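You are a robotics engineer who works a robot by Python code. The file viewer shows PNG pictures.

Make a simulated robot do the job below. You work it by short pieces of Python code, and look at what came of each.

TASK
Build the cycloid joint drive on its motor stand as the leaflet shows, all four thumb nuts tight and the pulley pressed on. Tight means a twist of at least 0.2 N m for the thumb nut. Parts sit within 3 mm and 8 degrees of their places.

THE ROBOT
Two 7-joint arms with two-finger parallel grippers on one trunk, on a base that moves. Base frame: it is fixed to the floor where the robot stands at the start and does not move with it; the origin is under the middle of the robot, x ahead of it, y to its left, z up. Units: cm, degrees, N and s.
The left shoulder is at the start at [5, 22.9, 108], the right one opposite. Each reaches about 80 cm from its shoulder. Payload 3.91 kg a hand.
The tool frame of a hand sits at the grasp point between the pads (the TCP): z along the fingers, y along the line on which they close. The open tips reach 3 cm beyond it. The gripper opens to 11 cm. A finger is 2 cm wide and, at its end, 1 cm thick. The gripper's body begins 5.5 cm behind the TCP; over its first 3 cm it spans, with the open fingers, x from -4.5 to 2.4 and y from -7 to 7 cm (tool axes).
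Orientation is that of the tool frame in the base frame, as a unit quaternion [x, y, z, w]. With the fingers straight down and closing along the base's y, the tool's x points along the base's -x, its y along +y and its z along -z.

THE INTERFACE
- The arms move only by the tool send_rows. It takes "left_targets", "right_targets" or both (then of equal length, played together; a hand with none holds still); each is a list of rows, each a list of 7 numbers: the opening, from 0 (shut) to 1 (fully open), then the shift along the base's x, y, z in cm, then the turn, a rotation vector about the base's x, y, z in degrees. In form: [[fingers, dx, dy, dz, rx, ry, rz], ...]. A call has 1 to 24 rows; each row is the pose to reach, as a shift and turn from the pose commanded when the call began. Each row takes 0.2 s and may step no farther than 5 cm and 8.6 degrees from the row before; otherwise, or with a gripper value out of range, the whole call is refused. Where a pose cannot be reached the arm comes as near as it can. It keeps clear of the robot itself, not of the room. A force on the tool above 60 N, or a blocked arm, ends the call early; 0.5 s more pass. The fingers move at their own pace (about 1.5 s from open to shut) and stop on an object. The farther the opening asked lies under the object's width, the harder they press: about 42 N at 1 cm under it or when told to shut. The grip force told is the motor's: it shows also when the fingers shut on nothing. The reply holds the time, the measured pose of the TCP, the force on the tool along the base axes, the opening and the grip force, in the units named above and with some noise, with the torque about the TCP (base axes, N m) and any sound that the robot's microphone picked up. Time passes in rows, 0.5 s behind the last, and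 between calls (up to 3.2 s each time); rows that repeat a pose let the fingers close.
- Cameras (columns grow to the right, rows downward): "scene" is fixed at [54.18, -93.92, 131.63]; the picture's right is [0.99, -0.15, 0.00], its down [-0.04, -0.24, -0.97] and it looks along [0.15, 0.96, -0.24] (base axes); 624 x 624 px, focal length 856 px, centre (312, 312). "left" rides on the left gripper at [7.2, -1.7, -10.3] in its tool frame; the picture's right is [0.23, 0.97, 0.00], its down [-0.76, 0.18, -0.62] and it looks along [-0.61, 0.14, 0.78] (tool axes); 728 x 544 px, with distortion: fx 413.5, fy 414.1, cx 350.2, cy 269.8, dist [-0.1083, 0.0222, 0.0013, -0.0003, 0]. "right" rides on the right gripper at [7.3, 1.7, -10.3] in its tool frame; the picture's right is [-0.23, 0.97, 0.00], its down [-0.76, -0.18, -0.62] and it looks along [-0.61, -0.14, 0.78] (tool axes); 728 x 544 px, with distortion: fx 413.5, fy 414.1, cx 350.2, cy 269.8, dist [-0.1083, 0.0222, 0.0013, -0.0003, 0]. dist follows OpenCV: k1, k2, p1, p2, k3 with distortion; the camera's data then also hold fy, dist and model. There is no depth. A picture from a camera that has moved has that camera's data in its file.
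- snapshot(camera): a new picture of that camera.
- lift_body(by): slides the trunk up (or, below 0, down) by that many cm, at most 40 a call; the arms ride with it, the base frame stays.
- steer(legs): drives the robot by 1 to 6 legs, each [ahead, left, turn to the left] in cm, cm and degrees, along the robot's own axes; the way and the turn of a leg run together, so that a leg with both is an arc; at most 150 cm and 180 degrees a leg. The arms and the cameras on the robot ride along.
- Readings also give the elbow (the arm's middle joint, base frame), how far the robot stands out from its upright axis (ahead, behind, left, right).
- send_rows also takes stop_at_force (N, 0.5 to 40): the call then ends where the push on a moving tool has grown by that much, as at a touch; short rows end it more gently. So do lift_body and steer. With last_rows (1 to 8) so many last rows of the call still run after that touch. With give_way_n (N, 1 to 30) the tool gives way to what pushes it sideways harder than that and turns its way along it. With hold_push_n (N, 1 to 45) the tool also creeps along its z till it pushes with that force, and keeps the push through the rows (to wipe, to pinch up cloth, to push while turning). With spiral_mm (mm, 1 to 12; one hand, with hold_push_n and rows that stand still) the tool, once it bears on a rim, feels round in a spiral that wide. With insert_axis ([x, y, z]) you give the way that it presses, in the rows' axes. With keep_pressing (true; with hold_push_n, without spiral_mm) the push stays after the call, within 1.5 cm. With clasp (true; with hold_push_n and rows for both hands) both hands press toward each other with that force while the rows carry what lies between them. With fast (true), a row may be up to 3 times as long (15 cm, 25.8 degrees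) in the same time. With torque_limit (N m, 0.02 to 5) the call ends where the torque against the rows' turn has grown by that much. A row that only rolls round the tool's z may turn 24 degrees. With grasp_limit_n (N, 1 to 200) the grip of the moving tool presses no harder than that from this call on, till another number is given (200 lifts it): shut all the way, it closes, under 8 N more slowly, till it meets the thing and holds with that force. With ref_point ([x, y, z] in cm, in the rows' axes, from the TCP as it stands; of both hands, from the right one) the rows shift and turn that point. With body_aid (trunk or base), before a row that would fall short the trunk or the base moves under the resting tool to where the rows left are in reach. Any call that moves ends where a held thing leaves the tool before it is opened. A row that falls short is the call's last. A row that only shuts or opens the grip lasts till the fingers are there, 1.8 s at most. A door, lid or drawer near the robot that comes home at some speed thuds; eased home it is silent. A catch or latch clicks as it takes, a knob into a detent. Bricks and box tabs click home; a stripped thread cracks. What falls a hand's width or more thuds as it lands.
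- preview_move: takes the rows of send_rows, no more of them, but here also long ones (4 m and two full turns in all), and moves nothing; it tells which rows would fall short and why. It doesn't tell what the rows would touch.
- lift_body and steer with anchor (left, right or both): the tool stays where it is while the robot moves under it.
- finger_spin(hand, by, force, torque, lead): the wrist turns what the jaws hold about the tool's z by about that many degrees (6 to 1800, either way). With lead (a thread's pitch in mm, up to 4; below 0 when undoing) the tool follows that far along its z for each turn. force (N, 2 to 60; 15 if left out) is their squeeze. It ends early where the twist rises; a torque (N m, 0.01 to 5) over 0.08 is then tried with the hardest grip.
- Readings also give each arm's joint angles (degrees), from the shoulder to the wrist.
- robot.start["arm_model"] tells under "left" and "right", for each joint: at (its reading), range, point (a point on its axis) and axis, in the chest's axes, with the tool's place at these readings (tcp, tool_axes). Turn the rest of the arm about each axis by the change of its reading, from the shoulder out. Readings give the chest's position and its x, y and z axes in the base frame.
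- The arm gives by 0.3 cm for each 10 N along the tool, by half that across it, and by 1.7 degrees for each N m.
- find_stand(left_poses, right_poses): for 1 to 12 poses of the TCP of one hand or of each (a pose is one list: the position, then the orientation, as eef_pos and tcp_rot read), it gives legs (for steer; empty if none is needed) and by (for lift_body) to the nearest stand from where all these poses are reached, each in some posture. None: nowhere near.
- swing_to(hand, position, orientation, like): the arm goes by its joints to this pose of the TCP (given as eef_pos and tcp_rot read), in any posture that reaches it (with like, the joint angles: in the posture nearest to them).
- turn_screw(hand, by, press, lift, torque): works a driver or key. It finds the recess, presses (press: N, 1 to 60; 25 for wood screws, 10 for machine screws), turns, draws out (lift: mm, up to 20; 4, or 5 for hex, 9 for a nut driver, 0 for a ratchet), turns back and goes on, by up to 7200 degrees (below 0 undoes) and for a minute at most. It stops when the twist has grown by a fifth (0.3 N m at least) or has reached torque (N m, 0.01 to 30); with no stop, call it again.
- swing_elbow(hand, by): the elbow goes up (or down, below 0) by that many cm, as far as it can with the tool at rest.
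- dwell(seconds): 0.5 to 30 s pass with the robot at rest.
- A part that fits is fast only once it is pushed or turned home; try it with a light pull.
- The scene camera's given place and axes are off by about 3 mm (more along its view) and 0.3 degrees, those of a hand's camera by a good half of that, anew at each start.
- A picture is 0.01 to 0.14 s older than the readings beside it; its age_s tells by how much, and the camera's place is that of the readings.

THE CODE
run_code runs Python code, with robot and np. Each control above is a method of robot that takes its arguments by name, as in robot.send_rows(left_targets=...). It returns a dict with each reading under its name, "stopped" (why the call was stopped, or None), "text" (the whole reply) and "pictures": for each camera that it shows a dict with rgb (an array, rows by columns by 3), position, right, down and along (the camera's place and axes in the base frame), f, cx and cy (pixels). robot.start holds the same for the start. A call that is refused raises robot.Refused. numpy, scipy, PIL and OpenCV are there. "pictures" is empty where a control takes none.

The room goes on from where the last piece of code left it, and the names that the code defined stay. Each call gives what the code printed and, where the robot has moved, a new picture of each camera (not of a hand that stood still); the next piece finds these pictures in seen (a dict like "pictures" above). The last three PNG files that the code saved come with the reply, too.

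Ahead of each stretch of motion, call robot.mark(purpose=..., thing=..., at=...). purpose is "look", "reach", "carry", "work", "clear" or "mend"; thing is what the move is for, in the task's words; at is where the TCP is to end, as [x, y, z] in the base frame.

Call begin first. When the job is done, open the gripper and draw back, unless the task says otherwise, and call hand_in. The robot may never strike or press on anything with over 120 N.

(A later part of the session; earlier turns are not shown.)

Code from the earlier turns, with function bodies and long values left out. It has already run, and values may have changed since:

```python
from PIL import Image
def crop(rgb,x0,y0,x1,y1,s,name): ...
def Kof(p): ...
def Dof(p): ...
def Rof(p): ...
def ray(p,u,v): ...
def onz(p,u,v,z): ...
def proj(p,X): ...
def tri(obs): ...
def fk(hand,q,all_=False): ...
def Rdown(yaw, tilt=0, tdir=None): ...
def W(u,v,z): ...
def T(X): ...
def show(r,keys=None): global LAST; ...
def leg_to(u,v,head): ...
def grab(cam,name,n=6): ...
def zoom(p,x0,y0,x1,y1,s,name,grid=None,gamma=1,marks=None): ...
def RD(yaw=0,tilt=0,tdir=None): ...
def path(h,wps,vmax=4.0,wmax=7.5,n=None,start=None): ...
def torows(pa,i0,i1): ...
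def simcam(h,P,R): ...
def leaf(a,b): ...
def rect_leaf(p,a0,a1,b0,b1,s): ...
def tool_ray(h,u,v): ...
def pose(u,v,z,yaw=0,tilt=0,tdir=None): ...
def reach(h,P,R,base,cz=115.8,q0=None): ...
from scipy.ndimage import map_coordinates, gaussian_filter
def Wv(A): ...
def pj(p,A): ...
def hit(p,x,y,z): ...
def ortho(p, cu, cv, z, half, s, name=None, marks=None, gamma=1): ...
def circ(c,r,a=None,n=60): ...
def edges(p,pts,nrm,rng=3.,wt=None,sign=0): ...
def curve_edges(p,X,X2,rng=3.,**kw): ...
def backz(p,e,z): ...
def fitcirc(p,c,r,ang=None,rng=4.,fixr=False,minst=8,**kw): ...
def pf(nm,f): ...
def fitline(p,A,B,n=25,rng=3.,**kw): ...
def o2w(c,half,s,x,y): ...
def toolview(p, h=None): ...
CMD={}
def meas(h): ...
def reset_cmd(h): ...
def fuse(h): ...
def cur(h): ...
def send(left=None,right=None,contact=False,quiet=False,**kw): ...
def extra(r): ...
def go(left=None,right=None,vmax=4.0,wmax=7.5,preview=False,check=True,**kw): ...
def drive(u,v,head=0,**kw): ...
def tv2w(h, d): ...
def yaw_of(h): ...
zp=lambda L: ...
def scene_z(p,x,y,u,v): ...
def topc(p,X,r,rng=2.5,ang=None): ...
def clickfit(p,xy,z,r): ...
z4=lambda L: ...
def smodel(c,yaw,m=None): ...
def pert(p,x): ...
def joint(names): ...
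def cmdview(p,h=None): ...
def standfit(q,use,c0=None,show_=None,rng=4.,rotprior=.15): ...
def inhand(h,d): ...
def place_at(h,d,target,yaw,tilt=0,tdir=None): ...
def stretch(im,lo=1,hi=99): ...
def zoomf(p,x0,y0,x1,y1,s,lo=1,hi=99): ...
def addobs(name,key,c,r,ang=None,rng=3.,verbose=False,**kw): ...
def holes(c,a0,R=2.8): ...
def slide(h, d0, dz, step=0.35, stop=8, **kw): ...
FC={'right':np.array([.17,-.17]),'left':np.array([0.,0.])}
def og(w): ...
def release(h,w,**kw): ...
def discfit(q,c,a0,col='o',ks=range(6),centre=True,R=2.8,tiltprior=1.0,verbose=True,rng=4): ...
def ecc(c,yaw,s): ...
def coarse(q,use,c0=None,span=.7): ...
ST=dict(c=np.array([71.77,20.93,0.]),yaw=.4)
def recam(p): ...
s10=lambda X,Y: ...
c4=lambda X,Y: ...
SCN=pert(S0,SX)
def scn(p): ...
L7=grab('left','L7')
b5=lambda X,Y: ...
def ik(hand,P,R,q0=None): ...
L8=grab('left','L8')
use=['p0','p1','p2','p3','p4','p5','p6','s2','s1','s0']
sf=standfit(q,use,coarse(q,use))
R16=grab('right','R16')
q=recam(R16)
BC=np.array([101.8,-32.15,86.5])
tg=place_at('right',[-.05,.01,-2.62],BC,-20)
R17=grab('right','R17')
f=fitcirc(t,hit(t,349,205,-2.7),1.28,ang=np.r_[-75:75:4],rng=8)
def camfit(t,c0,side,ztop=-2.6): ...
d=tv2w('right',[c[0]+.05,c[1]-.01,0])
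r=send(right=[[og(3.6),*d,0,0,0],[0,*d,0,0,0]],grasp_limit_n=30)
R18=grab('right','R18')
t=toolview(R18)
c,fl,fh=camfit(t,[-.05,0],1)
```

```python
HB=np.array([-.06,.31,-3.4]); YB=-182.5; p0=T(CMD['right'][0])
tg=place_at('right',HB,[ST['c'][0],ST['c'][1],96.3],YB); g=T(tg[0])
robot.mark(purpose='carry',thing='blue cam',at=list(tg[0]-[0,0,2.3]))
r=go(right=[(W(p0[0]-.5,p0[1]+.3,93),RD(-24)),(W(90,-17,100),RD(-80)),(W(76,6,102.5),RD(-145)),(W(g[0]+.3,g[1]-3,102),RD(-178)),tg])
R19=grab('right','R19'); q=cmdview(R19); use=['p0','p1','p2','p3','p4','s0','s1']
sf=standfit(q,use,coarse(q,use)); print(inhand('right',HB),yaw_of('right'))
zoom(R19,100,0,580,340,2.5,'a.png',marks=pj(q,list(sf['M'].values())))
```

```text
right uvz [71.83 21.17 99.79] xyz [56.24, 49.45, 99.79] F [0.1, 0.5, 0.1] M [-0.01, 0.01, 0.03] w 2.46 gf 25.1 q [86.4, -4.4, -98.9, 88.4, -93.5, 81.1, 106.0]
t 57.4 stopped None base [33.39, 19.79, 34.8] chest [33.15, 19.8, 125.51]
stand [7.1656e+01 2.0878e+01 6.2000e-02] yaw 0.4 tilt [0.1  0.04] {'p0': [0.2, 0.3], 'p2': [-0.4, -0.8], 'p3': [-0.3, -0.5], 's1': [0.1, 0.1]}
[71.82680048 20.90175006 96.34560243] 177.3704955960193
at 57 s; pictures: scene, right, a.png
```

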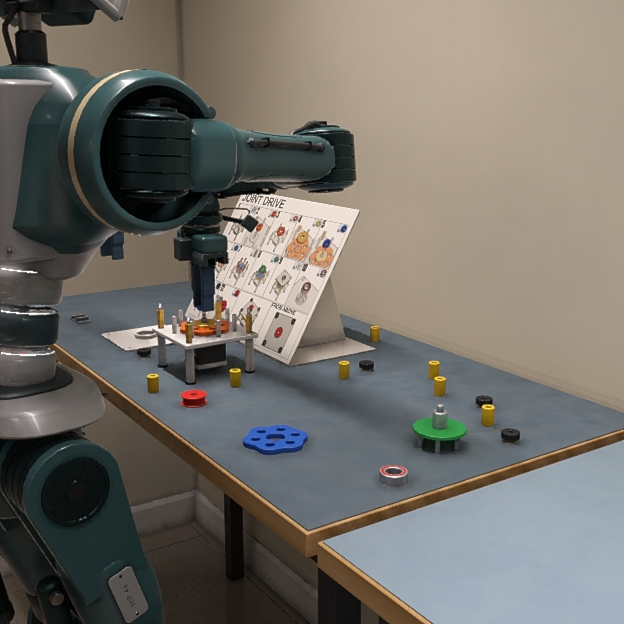

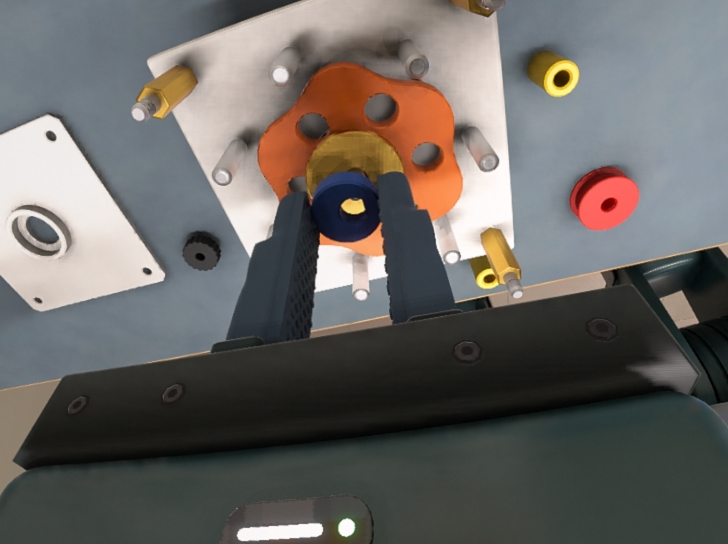

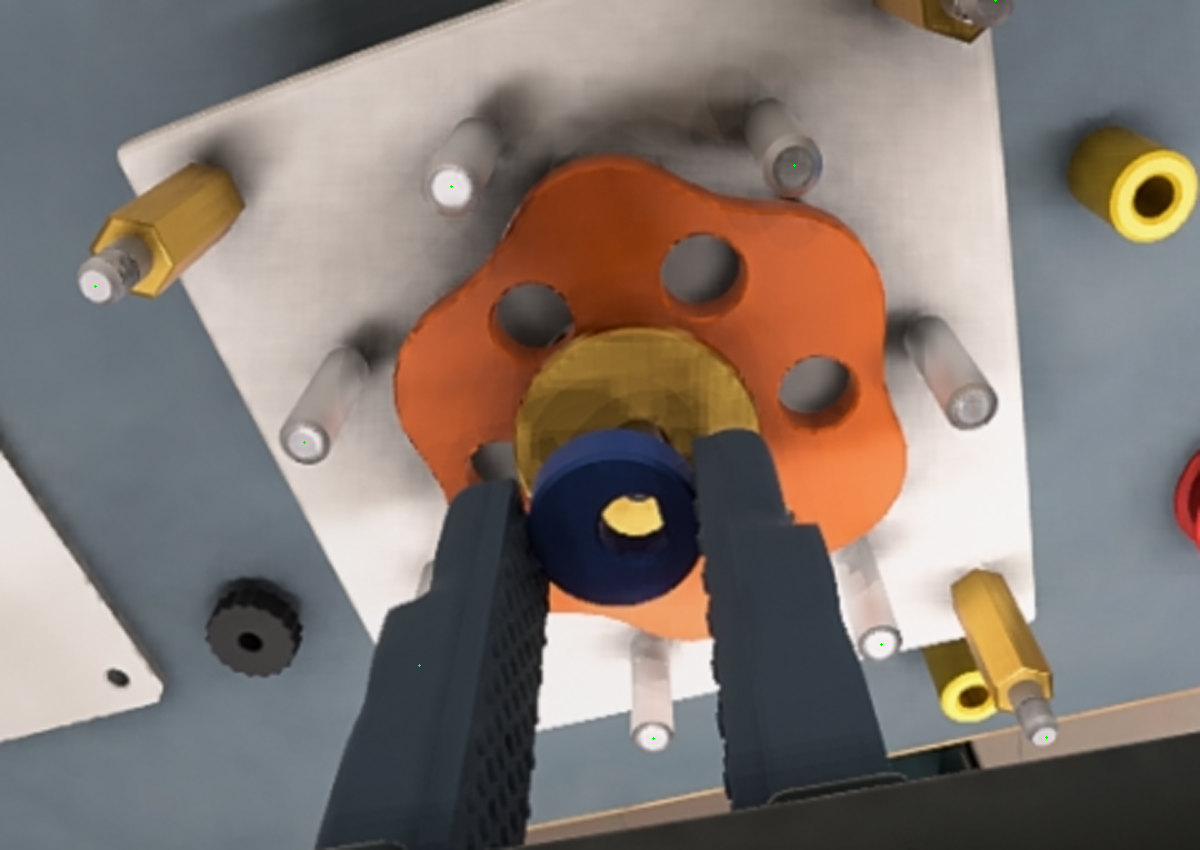

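```python
sf=standfit(q,['p0','p2','p3','p5','p6','s1','s3'],sf['c']); hw=inhand('right',HB); d=[sf['c'][0]-hw[0],sf['c'][1]-hw[1],-.3]; print(d)
robot.mark(purpose='work',thing='blue cam',at=list(CMD['right'][0]-[0,0,2.3]))
r=slide('right',d,2.35,step=.34,stop=9)
R20=grab('right','R20'); q=cmdview(R20); use=['p0','p2','p3','p5','s1']
sf=standfit(q,use,coarse(q,use)); print(inhand('right',HB)-[0,0,sf['c'][2]])
zoom(R20,230,70,490,300,4,'a.png',gamma=.7)
```

```text
stand [7.1652e+01 2.0885e+01 4.8000e-02] yaw 0.33 tilt [ 0.19 -0.02] {'p0': [-0.1, 0.3], 'p2': [-0.4, -0.7], 'p3': [-0.4, -0.6], 'p5': [0.0, -0.1], 'p6': [0.0, -0.1], 's1': [0.2, 0.1], 's3': [0.2, 0.2]}
[np.float64(-0.17464506482008346), np.float64(-0.01697038667490247), -0.3]
right uvz [71.67 21.21 97.51] xyz [56.08, 49.41, 97.51] F [0.8, -0.1, 0.7] M [-0.01, -0.02, -0.01] w 2.46 gf 25.5 q [84.3, -4.8, -100.8, 87.7, -95.5, 79.3, 106.1]
t 59.8 stopped stopped in row 8 (right hand): the force on the tool changed by as much as was asked; the commanded pose now lies on the row's line, as far along as the tool got base [33.38, 19.79, 34.8] chest [33.15, 19.8, 125.5]
stand [71.781 20.874 -0.   ] yaw 0.21 tilt [ 0.07 -0.01] {'p0': [0.3, 0.5], 'p2': [-0.3, -0.8], 'p3': [-0.4, -0.6], 'p5': [-0.0, 0.3], 's1': [0.1, 0.1]}
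[71.71930496 20.90613583 94.10932268]
at 60 s; pictures: scene, right, a.png
```

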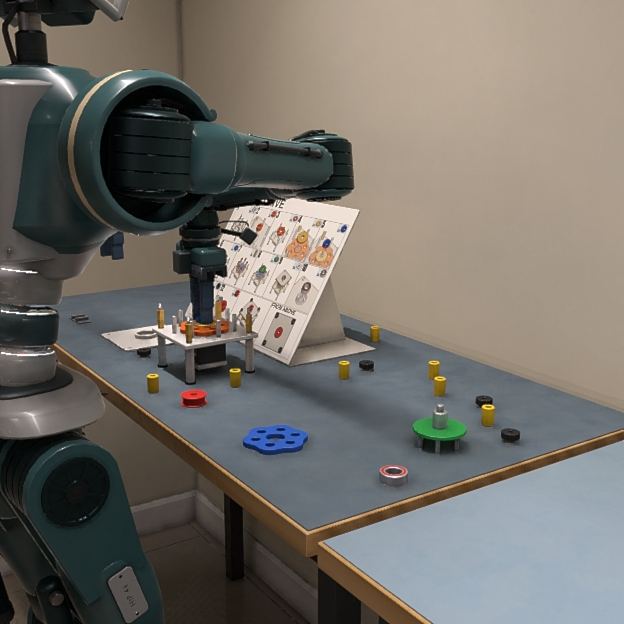

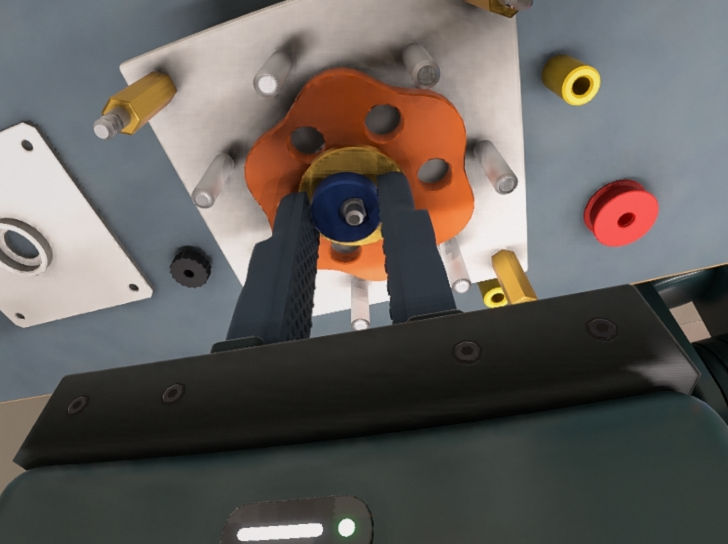

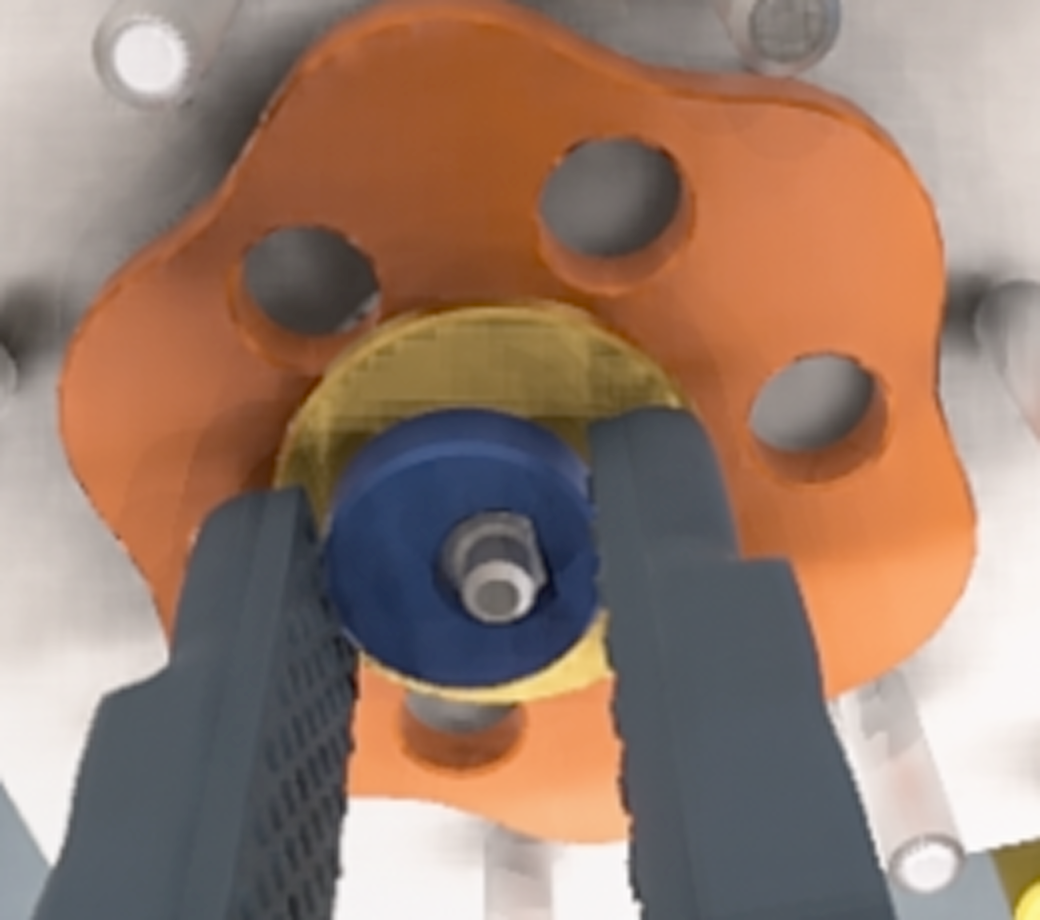

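```python
robot.mark(purpose='clear',thing='blue cam',at=list(CMD['right'][0]+[0,0,5]))
release('right',3.5)
p0=T(CMD['right'][0])
BD=np.array([65.05,-13.62,86.5])
tg=place_at('right',[.6,.01,-2.62],BD,-165); g=T(tg[0]); print(g)
robot.mark(purpose='reach',thing='blue disc',at=list(tg[0]))
wp=[(W(p0[0],p0[1],100.5),RD(-182),og(3.6)),(W(p0[0]-.2,p0[1]-3,102.3),RD(-180),og(5)),(W(69.5,2,100),RD(-172),og(9.5)),(W(g[0]+.6,g[1]+1,93),RD(-165),og(10.4)),(W(g[0],g[1],91),RD(-165),og(10.4)),(tg[0],tg[1],og(10.4))]
r=go(right=wp)
R21=grab('right','R21'); t=toolview(R21); x=discfit(t,[.6,0,-2.62],30,col='b',rng=7)
ortho(t,0,0,-2.65,6.5,65,'a.png',gamma=.8)
```

```text
t 60.8 stopped None base [33.39, 19.79, 34.8] chest [33.15, 19.8, 125.51]
[ 65.62696731 -13.45504931  89.12      ]
right uvz [ 65.58 -13.55  89.1 ] xyz [65.19, 15.32, 89.1] F [0.3, -0.6, -0.3] M [-0.01, 0.01, 0.04] w 10.39 gf 0.1 q [76.6, 60.4, -122.9, 137.7, -129.9, 67.3, 82.7]
t 63.6 stopped None base [33.39, 19.79, 34.8] chest [33.04, 19.86, 125.68]
disc [ 0.474  0.153 -2.582] a0 28.87 tilt [0.46 0.37] {0: ([0.2, 0.2], 0.656), 1: ([-0.3, -0.7], 0.697), 2: ([0.3, 0.3], 0.658), 3: ([-0.1, 0.1], 0.659), 4: ([-0.1, -0.3], 0.655), 5: ([-0.0, 0.1], 0.67), 'c': ([0.1, -0.1], 1.322)}
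at 64 s; pictures: scene, right, a.png
```

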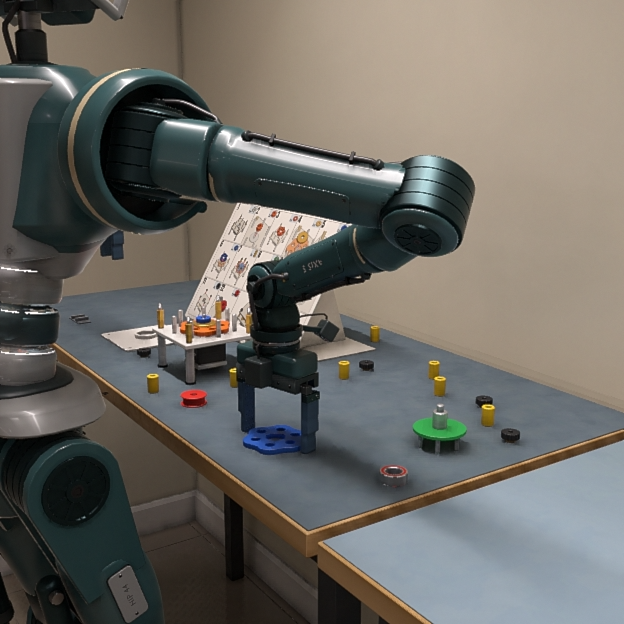

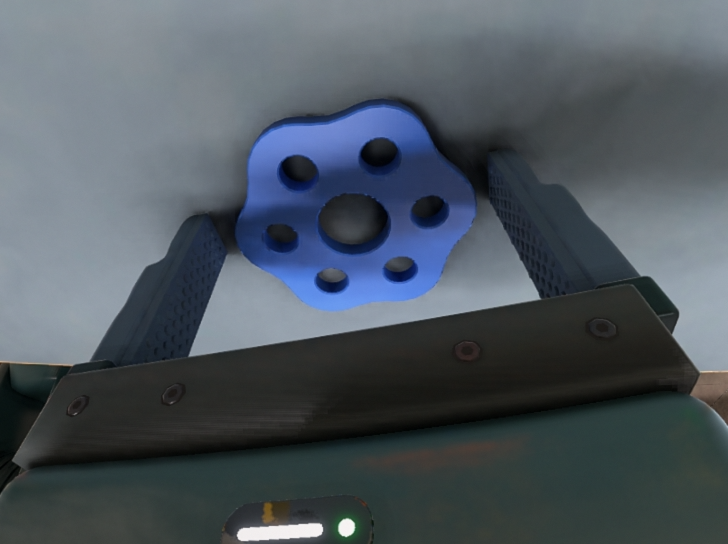

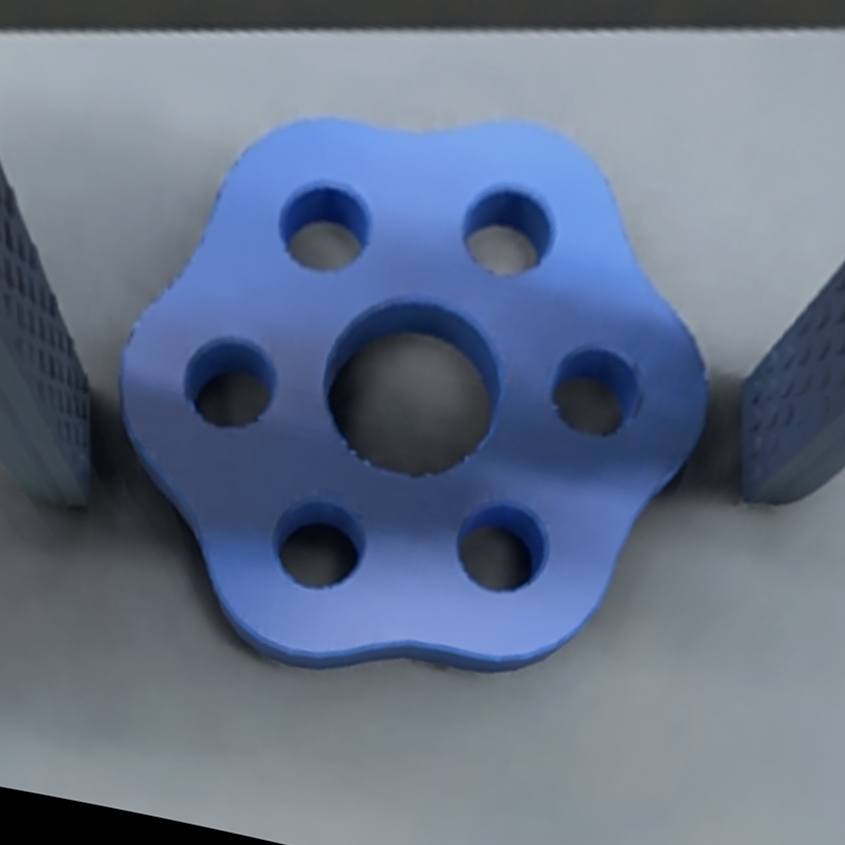

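```python
d=tv2w('right',[x[0]+.01-.58,x[1]-.01,0]); da=x[3]-30
r=send(right=[[og(9.9),*d,0,0,da],[og(7.5),*d,0,0,da]],grasp_limit_n=30)
R22=grab('right','R22'); t=toolview(R22); x=discfit(t,[.58,0,-2.6],30,col='b',tiltprior=.3)
ortho(t,0,0,-2.6,6.5,65,'a.png',gamma=.8)
```

```text
right uvz [ 65.75 -13.56  89.08] xyz [65.35, 15.38, 89.08] F [-0.6, -0.2, 0.6] M [0.04, 0.01, 0.0] w 8.91 gf 24.9 q [76.6, 60.7, -122.6, 137.6, -129.7, 67.3, 83.2]
t 65.1 stopped None base [33.39, 19.79, 34.8] chest [33.04, 19.85, 125.68]
disc [ 0.57   0.026 -2.659] a0 29.71 tilt [0.1  0.05] {0: ([0.1, 0.1], 0.655), 1: ([-0.7, -0.9], 0.696), 2: ([0.3, 0.1], 0.653), 3: ([-0.0, 0.1], 0.659), 4: ([-0.3, -0.3], 0.655), 5: ([0.1, 0.1], 0.663), 'c': ([-0.2, 0.1], 1.337)}
at 65 s; pictures: scene, right, a.png
```

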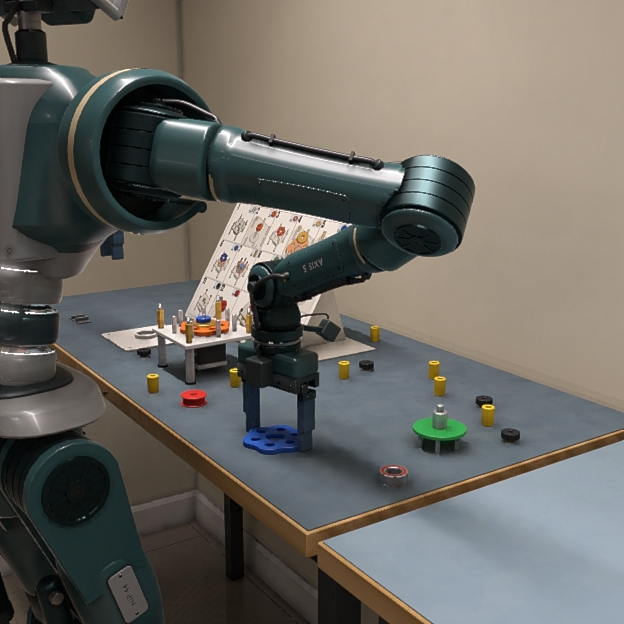

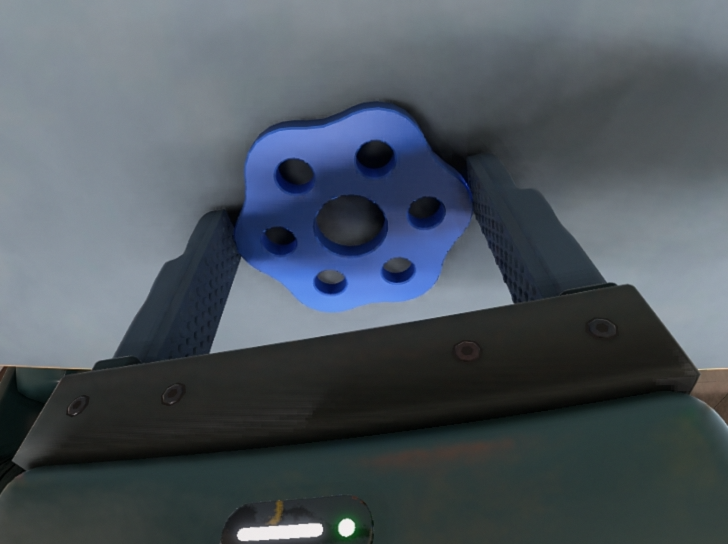

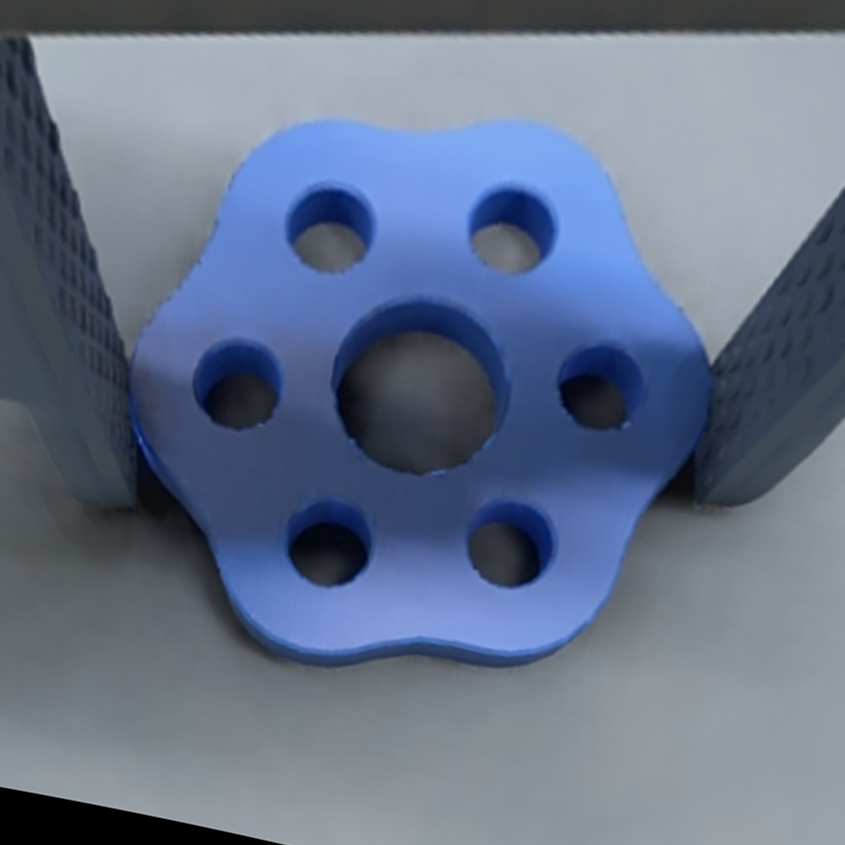

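```python
DI=np.array([.56,.02,-2.63,29.8]); ST=dict(c=np.array([71.72,20.9,0.]),yaw=.35)
e=ecc(ST['c'],ST['yaw'],-1); tg=place_at('right',DI[:3],[e[0],e[1],97.0],-90+ST['yaw']-DI[3]); g=T(tg[0]); p0=T(CMD['right'][0]); print(g)
robot.mark(purpose='carry',thing='blue disc',at=list(tg[0]-[0,0,2.2]))
r=go(right=[(W(p0[0]+.4,p0[1]+.6,92),RD(-165)),(W(69,-2,100),RD(-148)),(W(71.3,10,102.3),RD(-130)),(W(g[0],g[1]-1.5,102),RD(-120)),tg])
R23=grab('right','R23'); x=discfit(toolview(R23),DI[:3],DI[3],col='b',tiltprior=.5)
q=cmdview(R23); use=['p1','p2','p3','p4','s1','s2','s0']
sf=standfit(q,use,coarse(q,use)); print(inhand('right',DI[:3]), ecc(sf['c'],sf['yaw'],-1), yaw_of('right'))
zoom(R23,100,0,580,340,2.5,'a.png',marks=pj(q,list(sf['M'].values())))
```

```text
[71.97608347 21.69746733 99.63      ]
right uvz [71.98 21.87 99.42] xyz [56.08, 50.14, 99.42] F [1.0, 0.4, -0.1] M [-0.03, -0.01, 0.0] w 8.91 gf 24.8 q [87.8, -6.0, -100.7, 86.1, -91.4, 79.6, 41.7]
t 67.9 stopped None base [33.39, 19.79, 34.8] chest [33.12, 19.76, 125.64]
disc [ 0.564  0.019 -2.582] a0 29.72 tilt [0.09 0.13] {0: ([-0.6, -0.7], 0.662), 1: ([0.0, 0.4], 0.712), 2: ([0.0, -0.3], 0.701), 3: ([-0.1, -0.1], 0.705), 4: ([1.2, 1.0], 0.668), 5: ([0.1, 0.1], 0.613), 'c': ([-0.0, 0.0], 1.381)}
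stand [7.1701e+01 2.0840e+01 4.8000e-02] yaw 0.31 tilt [-0.01 -0.  ] {'p3': [-0.0, 0.0], 'p4': [0.0, -0.2], 's2': [-0.0, 0.1]}
[71.7177684  21.27094387 96.90928426] [71.69900279 21.13958118] -119.41001857728378
at 68 s; pictures: scene, right, a.png
```

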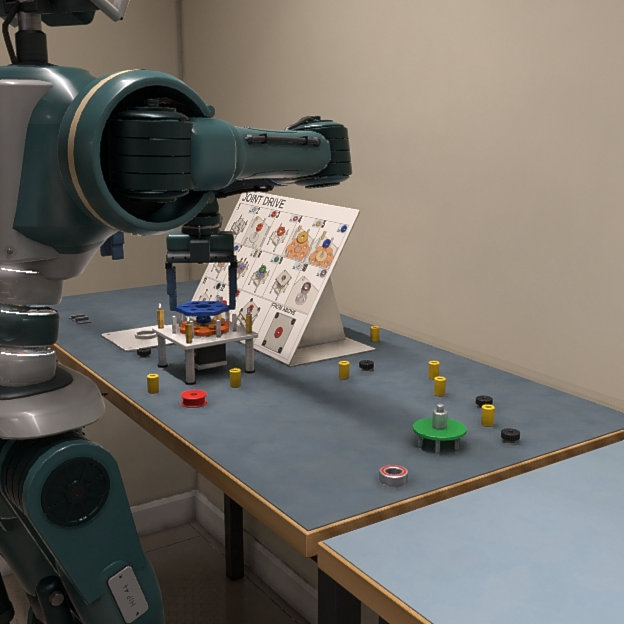

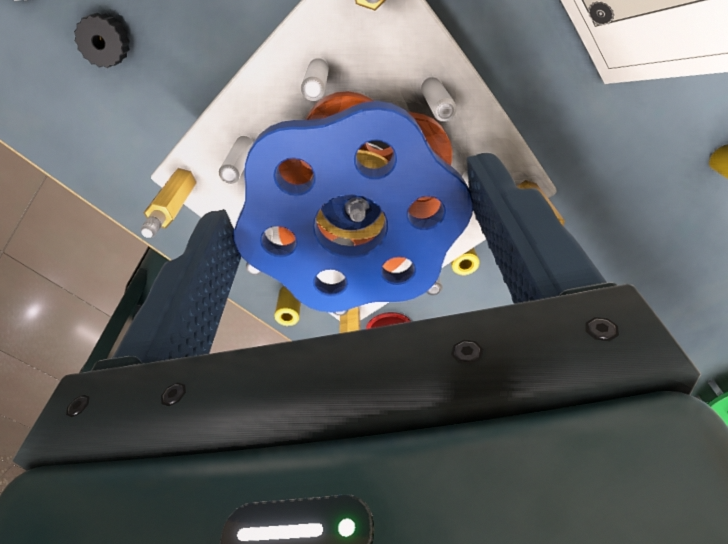

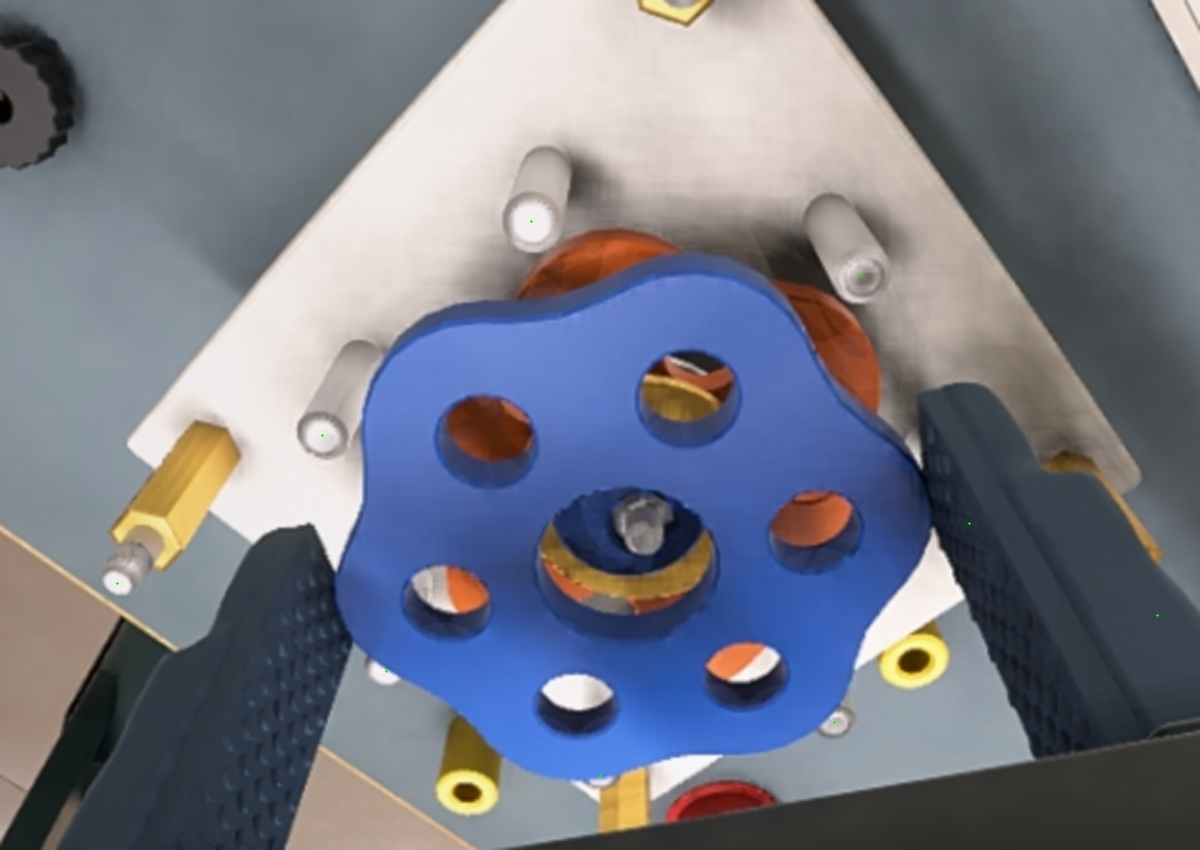

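```python
robot.mark(purpose='work',thing='blue disc',at=list(CMD['right'][0]-[0,0,2.05]))
r=slide('right',[-.02,-.13,-.3],2.1,step=.3,stop=6)
R24=grab('right','R24'); q=cmdview(R24); use=['p0','p2','p3','p4','p5','s2']
sf=standfit(q,use,coarse(q,use)); x=discfit(toolview(R24),DI[:3],DI[3],col='b',tiltprior=1,centre=False); print(inhand('right',x[:3])-[0,0,sf['c'][2]],ecc(sf['c'],sf['yaw'],-1),yaw_of('right'))
zoom(R24,200,70,520,330,3.5,'a.png',gamma=.7)
```

```text
right uvz [71.87 21.72 97.47] xyz [56.04, 49.96, 97.47] F [0.0, -0.1, 1.1] M [0.03, 0.01, -0.02] w 8.91 gf 24.5 q [86.0, -6.0, -102.4, 85.8, -93.1, 77.8, 41.9]
t 70.5 stopped stopped in row 9 (right hand): the force on the tool changed by as much as was asked; the commanded pose now lies on the row's line, as far along as the tool got base [33.39, 19.79, 34.8] chest [33.11, 19.75, 125.64]
stand [ 7.1688e+01  2.0960e+01 -6.5000e-02] yaw 0.35 tilt [-0.1  0. ] {'p0': [-0.2, -0.0], 'p2': [0.1, 0.4], 'p3': [-0.0, -0.1], 'p4': [-0.1, -0.4], 'p5': [0.3, -0.1], 's2': [0.0, 0.2]}
disc [ 0.566  0.024 -2.601] a0 29.79 tilt [0.38 0.48] {0: ([0.2, -0.5], 0.697), 1: ([0.0, -0.1], 0.704), 2: ([-0.0, 0.1], 0.708), 3: ([-0.0, -0.1], 0.709), 4: ([0.5, -0.5], 0.694), 5: ([-0.2, 0.4], 0.653)}
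[71.61044968 21.21152371 94.93403854] [71.68633716 21.26035744] -119.35819984313464
at 70 s; pictures: scene, right, a.png
```

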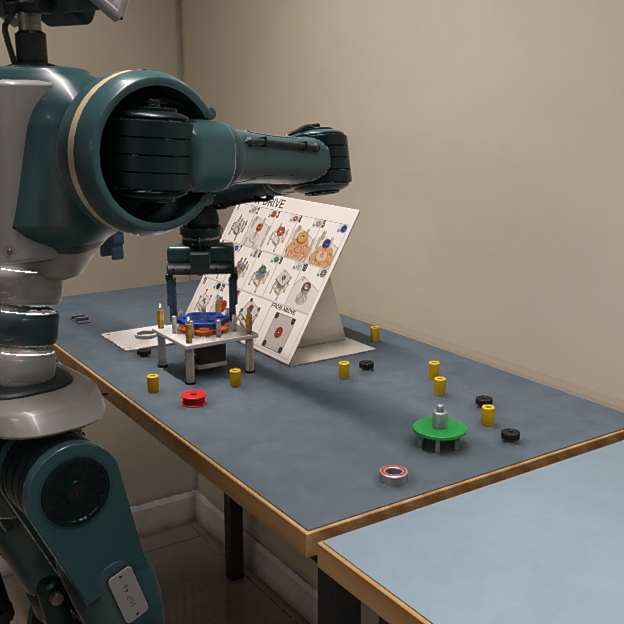

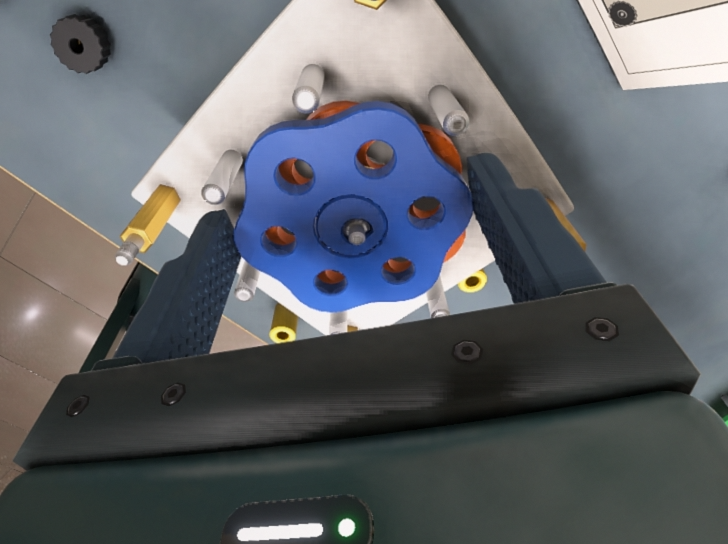

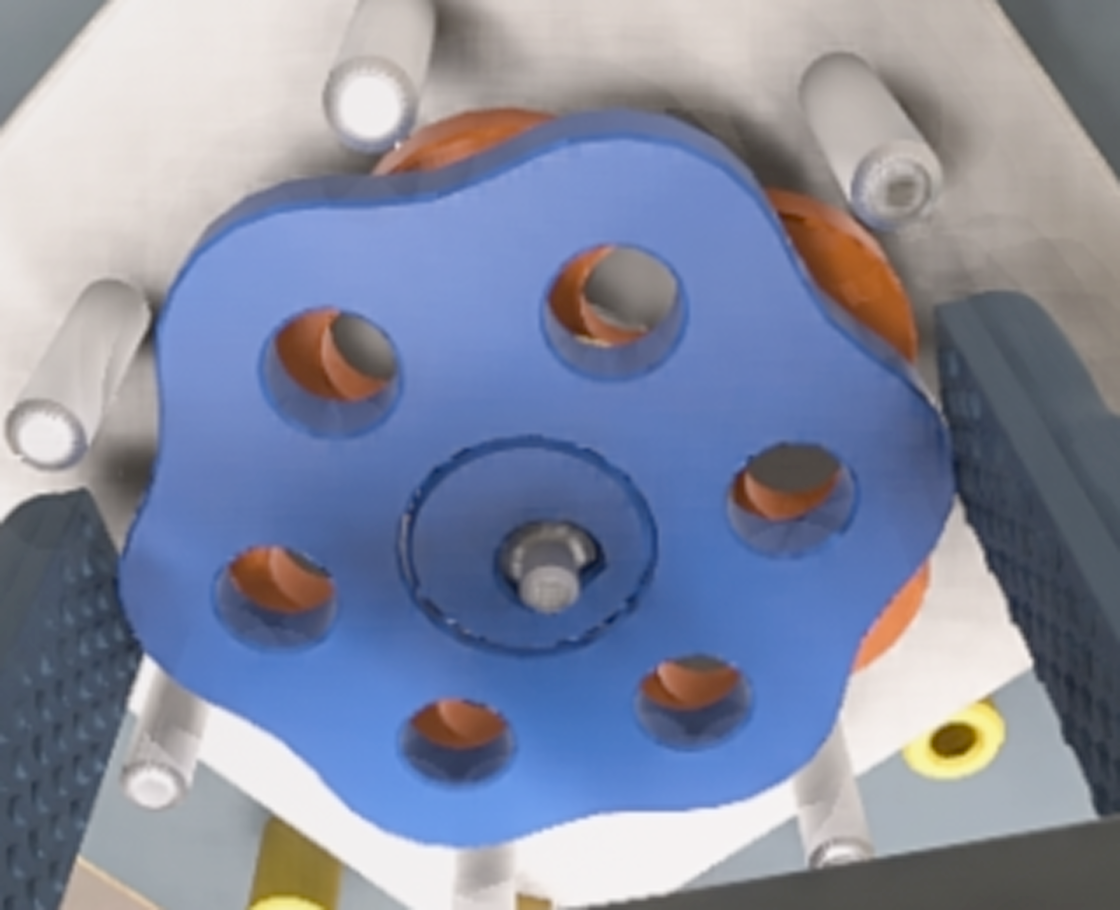

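```python
q=recam(R19); c=hit(q,561,78,88.4)
f1=fitcirc(q,c,.9,ang=np.r_[-150:-10:5]-50,rng=3); pf('top far',f1)
f2=fitcirc(q,c,.42,rng=2); pf('bore',f2)
q7=recam(L7); c7=hit(q7,119,101,88.4); pf('L7 bore',fitcirc(q7,c7,.42,rng=2))
Image.fromarray(np.hstack([ortho(q,*c,2.2,150),ortho(q7,*c7,2.2,150)])).save('a.png')
Image.fromarray(np.hstack([ortho(q,c[0],c[1],85.7,2.2,150),ortho(q7,c7[0],c7[1],85.7,2.2,150)])).save('b.png')
print(c,c7)
for k,(x_,y_) in dict(gusset=(344.5,338),baseRR=(375,348.3),FR=(289.5,365.5),tabB2=(624,411),tabB1=(345,316)).items(): print(k,hit(SCN,x_,y_,85.8).round(1))
o,d=ray(SCN,358.8,209.3); o=T(o); d=T(d); print('TR',(o+d*(13.3-o[1])/d[1]).round(1))
o,d=ray(SCN,330.5,279); o=T(o); d=T(d); print('gusset edge',(o+d*(hit(SCN,344.5,338,85.8)[1]-o[1])/d[1]).round(1))
```

```text
top far {'c': array([71.695,  9.966, 88.4  ]), 'r': np.float64(0.918), 'mad': 0.0042, 'n': 28}
bore {'c': array([71.687,  9.95 , 88.4  ]), 'r': np.float64(0.421), 'mad': 0.0038, 'n': 72}
L7 bore {'c': array([71.818, 10.032, 88.4  ]), 'r': np.float64(0.429), 'mad': 0.0037, 'n': 72}
[71.70394525  9.95185805 88.4       ] [71.82438061 10.05622827 88.4       ]
gusset [102.9  23.2  85.8]
baseRR [103.5  14.2  85.8]
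FR [84.7 14.2 85.8]
tabB2 [114.2 -32.6  85.8]
tabB1 [113.1  37.2  85.8]
TR [ 98.8  13.3 112.2]
gusset edge [99.6 23.2 97.9]
at 70 s; pictures: a.png, b.png
```

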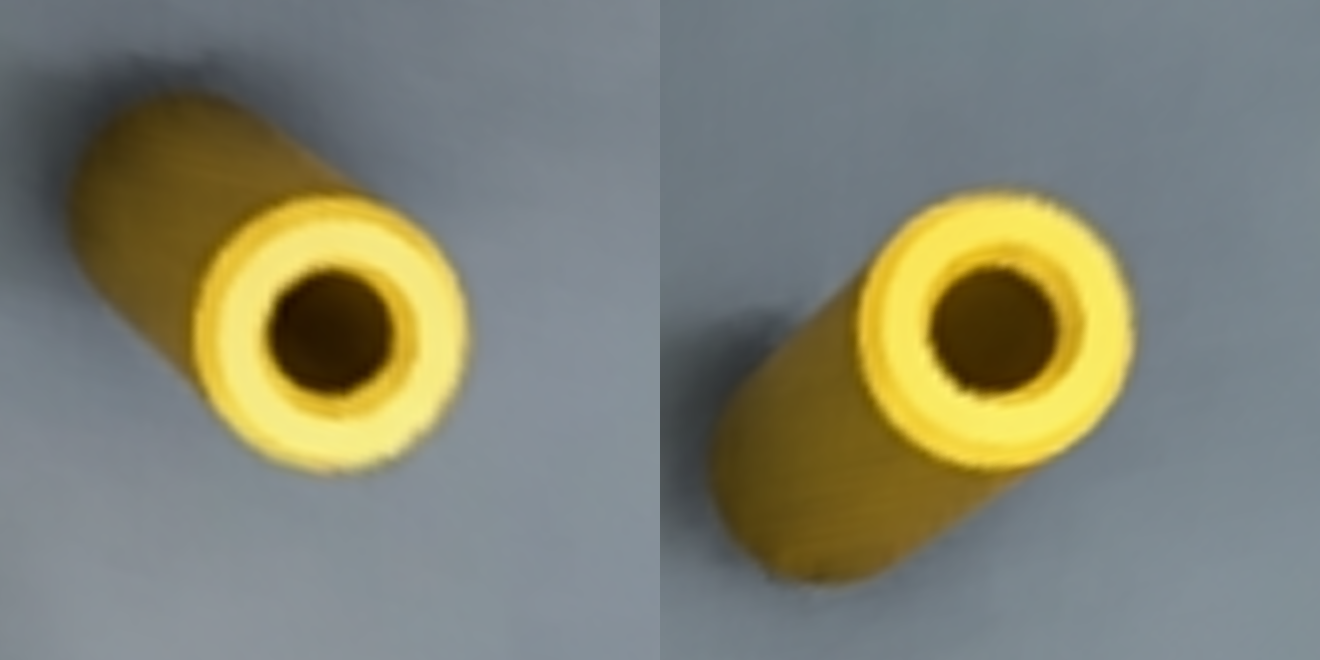

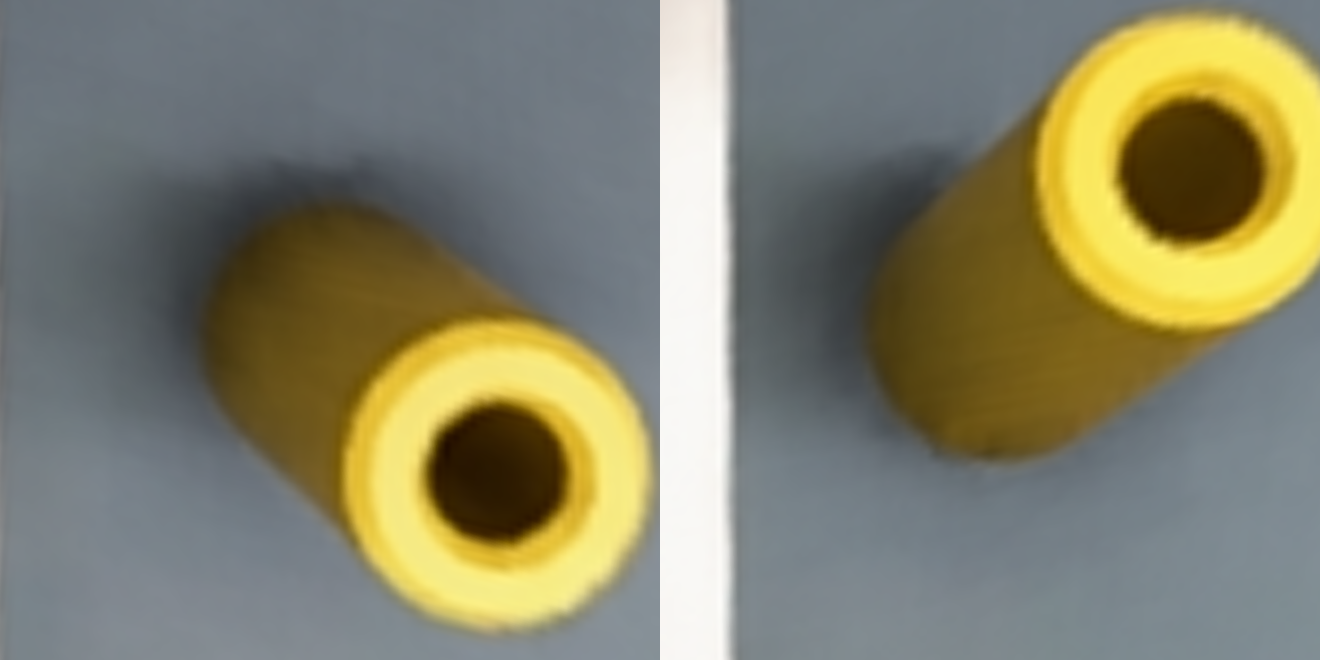

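```python
def rollerfit(t,c0,zprior,verbose=True,search=.6):
    # ring (chamfer base) centre in the given view; depth from the outer radius, blended with the prior
    c=np.array([c0[0],c0[1],zprior],float); g=t['f32'][...,:2].mean(-1)-0*t['f32'][...,2]; best=None
    for du in np.arange(-search,search+.01,.08):
        for dv in np.arange(-search,search+.01,.08):
            a=pj(t,circ(c+[du,dv,0],.62,n=16)); b=pj(t,circ(c+[du,dv,0],.3,n=16))
            s=np.percentile(map_coordinates(g,a.T[::-1],order=1)-map_coordinates(g,b.T[::-1],order=1),20)
            if best is None or s>best[0]: best=(s,du,dv)
    c+=[best[1],best[2],0]
    fb=fitcirc(t,c,.425,rng=3,wt=[.5,.5,0],sign=1,minst=4)
    az=np.degrees(np.arctan2(*(fb['c']-T(t['position']))[1::-1]))
    fo=fitcirc(t,fb['c'],.915,ang=az+np.r_[-55:56:5,125:236:5],rng=2,wt=[.7,.7,-.6],sign=-1,minst=3)
    fn=fitcirc(t,fo['c']-[0,0,2.55],.915,ang=az+np.r_[135:226:5],rng=3,fixr=True,wt=[.5,.5,-1],sign=-1,minst=2)
    if verbose: print('roller bore',fb['c'],fb['r'],fb['mad'],'| outer',fo['c'],fo['r'],fo['mad'],'| foot',fn['c'],fn['mad'],fn['n'])
    return fb['c'],fo,fn
RZ={'right':-2.65,'left':-2.6}
def roller_target(h,est,yaw): return place_at(h,[*FC[h],RZ[h]],[est[0],est[1],88.4],yaw)
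def roller_close(h,name):
    p=grab(h,name,4); t=toolview(p); c,fo,fn=rollerfit(t,FC[h],RZ[h])
    d=tv2w(h,[c[0]-FC[h][0],c[1]-FC[h][1],0]); print('trim',T(d).round(2))
    assert np.linalg.norm(d)<.75
    r=send(**{h:[[og(3.0),*d,0,0,0],[0,*d,0,0,0]]},grasp_limit_n=24)
    p=grab(h,name+'g',4); t=toolview(p); c,fo,fn=rollerfit(t,FC[h],RZ[h],search=.25)
    return t,c
robot.mark(purpose='clear',thing='blue disc',at=list(CMD['right'][0]+[0,0,5]))
release('right',9.6)
p0=T(CMD['right'][0]); tg=roller_target('right',[71.78,9.98],-90); g=T(tg[0])
robot.mark(purpose='reach',thing='roller',at=list(tg[0]))
r=go(right=[(W(p0[0],p0[1],100.7),RD(yaw_of('right')),og(9.6)),(W(p0[0],p0[1]-3,102.3),RD(-112),og(7)),(W(g[0],g[1]+.5,100.5),RD(-92),og(3.8)),(W(g[0],g[1],95),RD(-90),og(3.6)),(tg[0],tg[1],og(3.6))])
R25=grab('right','R25'); t=toolview(R25); rollerfit(t,[0,0],-2.65); ortho(t,0,0,-2.65,3,130,'a.png')
```

```text
t 71.0 stopped None base [33.39, 19.79, 34.8] chest [33.12, 19.75, 125.64]
right uvz [71.76  9.91 91.12] xyz [60.92, 39.2, 91.12] F [0.2, 0.1, 0.8] M [-0.04, 0.02, 0.0] w 3.62 gf 0.0 q [80.9, 13.7, -110.0, 105.7, -105.0, 71.4, 15.9]
t 73.2 stopped None base [33.39, 19.79, 34.8] chest [33.12, 19.75, 125.64]
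roller bore [-0.708 -0.503 -2.65 ] 1.218 0.0302 | outer [-1.312 -0.523 -2.65 ] 1.574 0.0182 | foot [-1.051 -0.263 -5.2  ] 0.0205 12
at 73 s; pictures: scene, right, a.png
```

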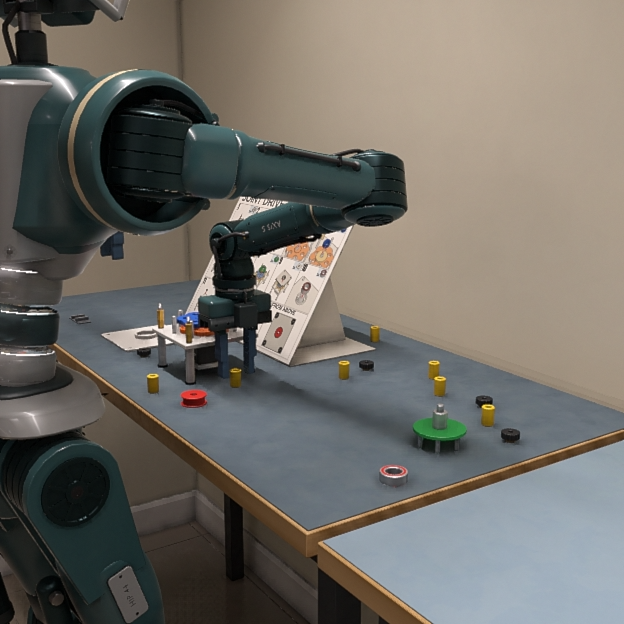

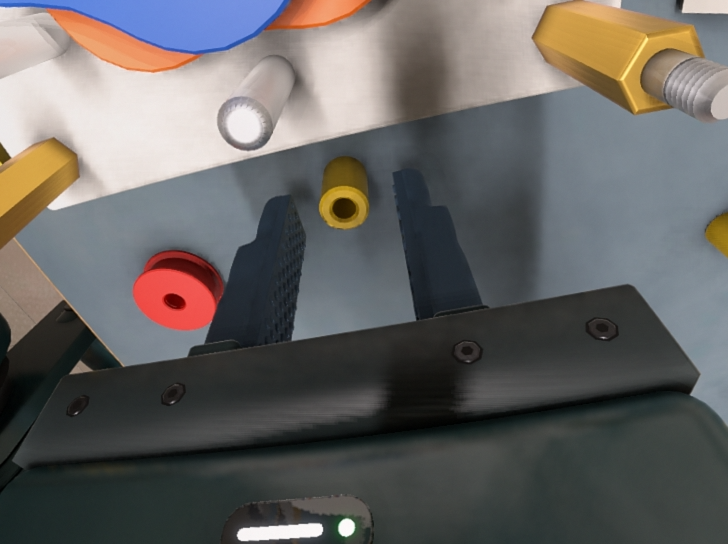

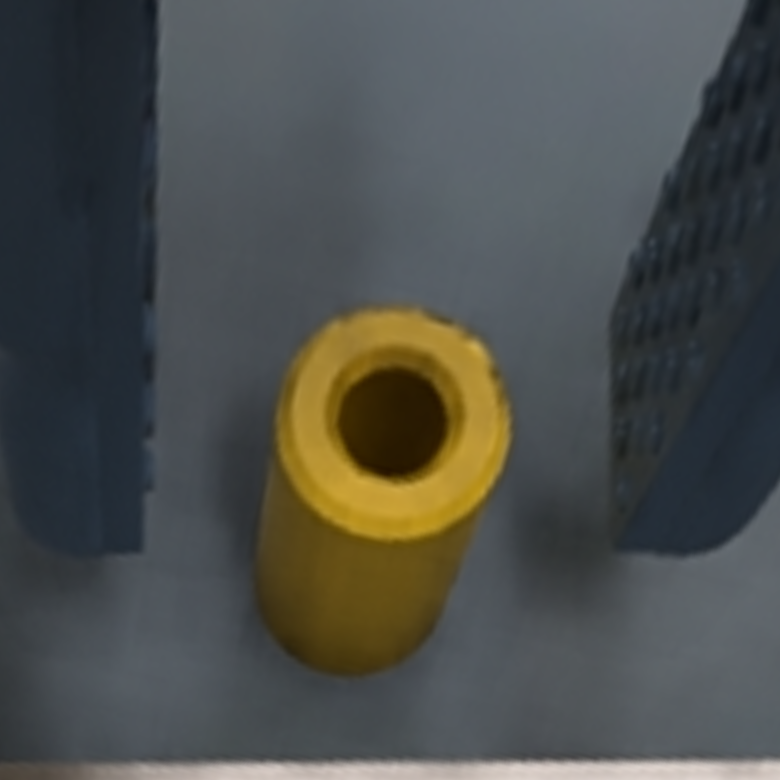

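```python
def rollerfit(t,c0,zprior,verbose=True,search=.6):
    c=np.array([c0[0],c0[1],zprior],float); g=t['f32'][...,:2].mean(-1); best=None
    for du in np.arange(-search,search+.01,.08):
        for dv in np.arange(-search,search+.01,.08):
            a=pj(t,circ(c+[du,dv,0],.62,n=16)); b=pj(t,circ(c+[du,dv,0],.3,n=16))
            s=np.percentile(map_coordinates(g,a.T[::-1],order=1)-map_coordinates(g,b.T[::-1],order=1),20)
            if best is None or s>best[0]: best=(s,du,dv)
    c+=[best[1],best[2],0]
    fb=fitcirc(t,c,.425,rng=2.5,wt=[.5,.5,0],sign=-1,minst=4)
    az=np.degrees(np.arctan2(*(fb['c']-T(t['position']))[1::-1]))
    fo=fitcirc(t,fb['c'],.915,ang=az+np.r_[-55:56:5,125:236:5],rng=2,wt=[.7,.7,-.6],sign=1,minst=3)
    try: fn=fitcirc(t,fb['c']-[0,0,2.55],.915,ang=az+np.r_[130:231:5],rng=3,fixr=True,wt=[.5,.5,-1],sign=1,minst=2)
    except Exception: fn=dict(c=None,mad=None,n=0)
    if verbose: print('roller bore',fb['c'],fb['r'],fb['mad'],'| outer',fo['c'],fo['r'],fo['mad'],'| foot',fn['c'],fn['mad'],fn['n'])
    return fb['c'],fo,fn
t,c=roller_close('right','R26'); ortho(t,0,0,-2.65,3,130,'a.png')
```

```text
roller bore [-0.258 -0.021 -2.65 ] 0.425 0.0039 | outer [-0.265 -0.016 -2.65 ] 0.887 0.0043 | foot [-0.234 -0.023 -5.2  ] 0.0035 21
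trim [-0.03  0.21  0.  ]
right uvz [71.79 10.14 91.08] xyz [60.85, 39.42, 91.08] F [0.6, -0.2, 0.6] M [0.01, -0.02, 0.01] w 1.69 gf 25.3 q [80.9, 13.4, -109.9, 105.3, -104.9, 71.5, 15.9]
t 74.7 stopped None base [33.39, 19.79, 34.8] chest [33.12, 19.75, 125.64]
roller bore [-0.064  0.024 -2.65 ] 0.431 0.0056 | outer [-0.045  0.018 -2.65 ] 0.899 0.0061 | foot [-0.025  0.014 -5.2  ] 0.0027 21
at 75 s; pictures: scene, right, a.png
```

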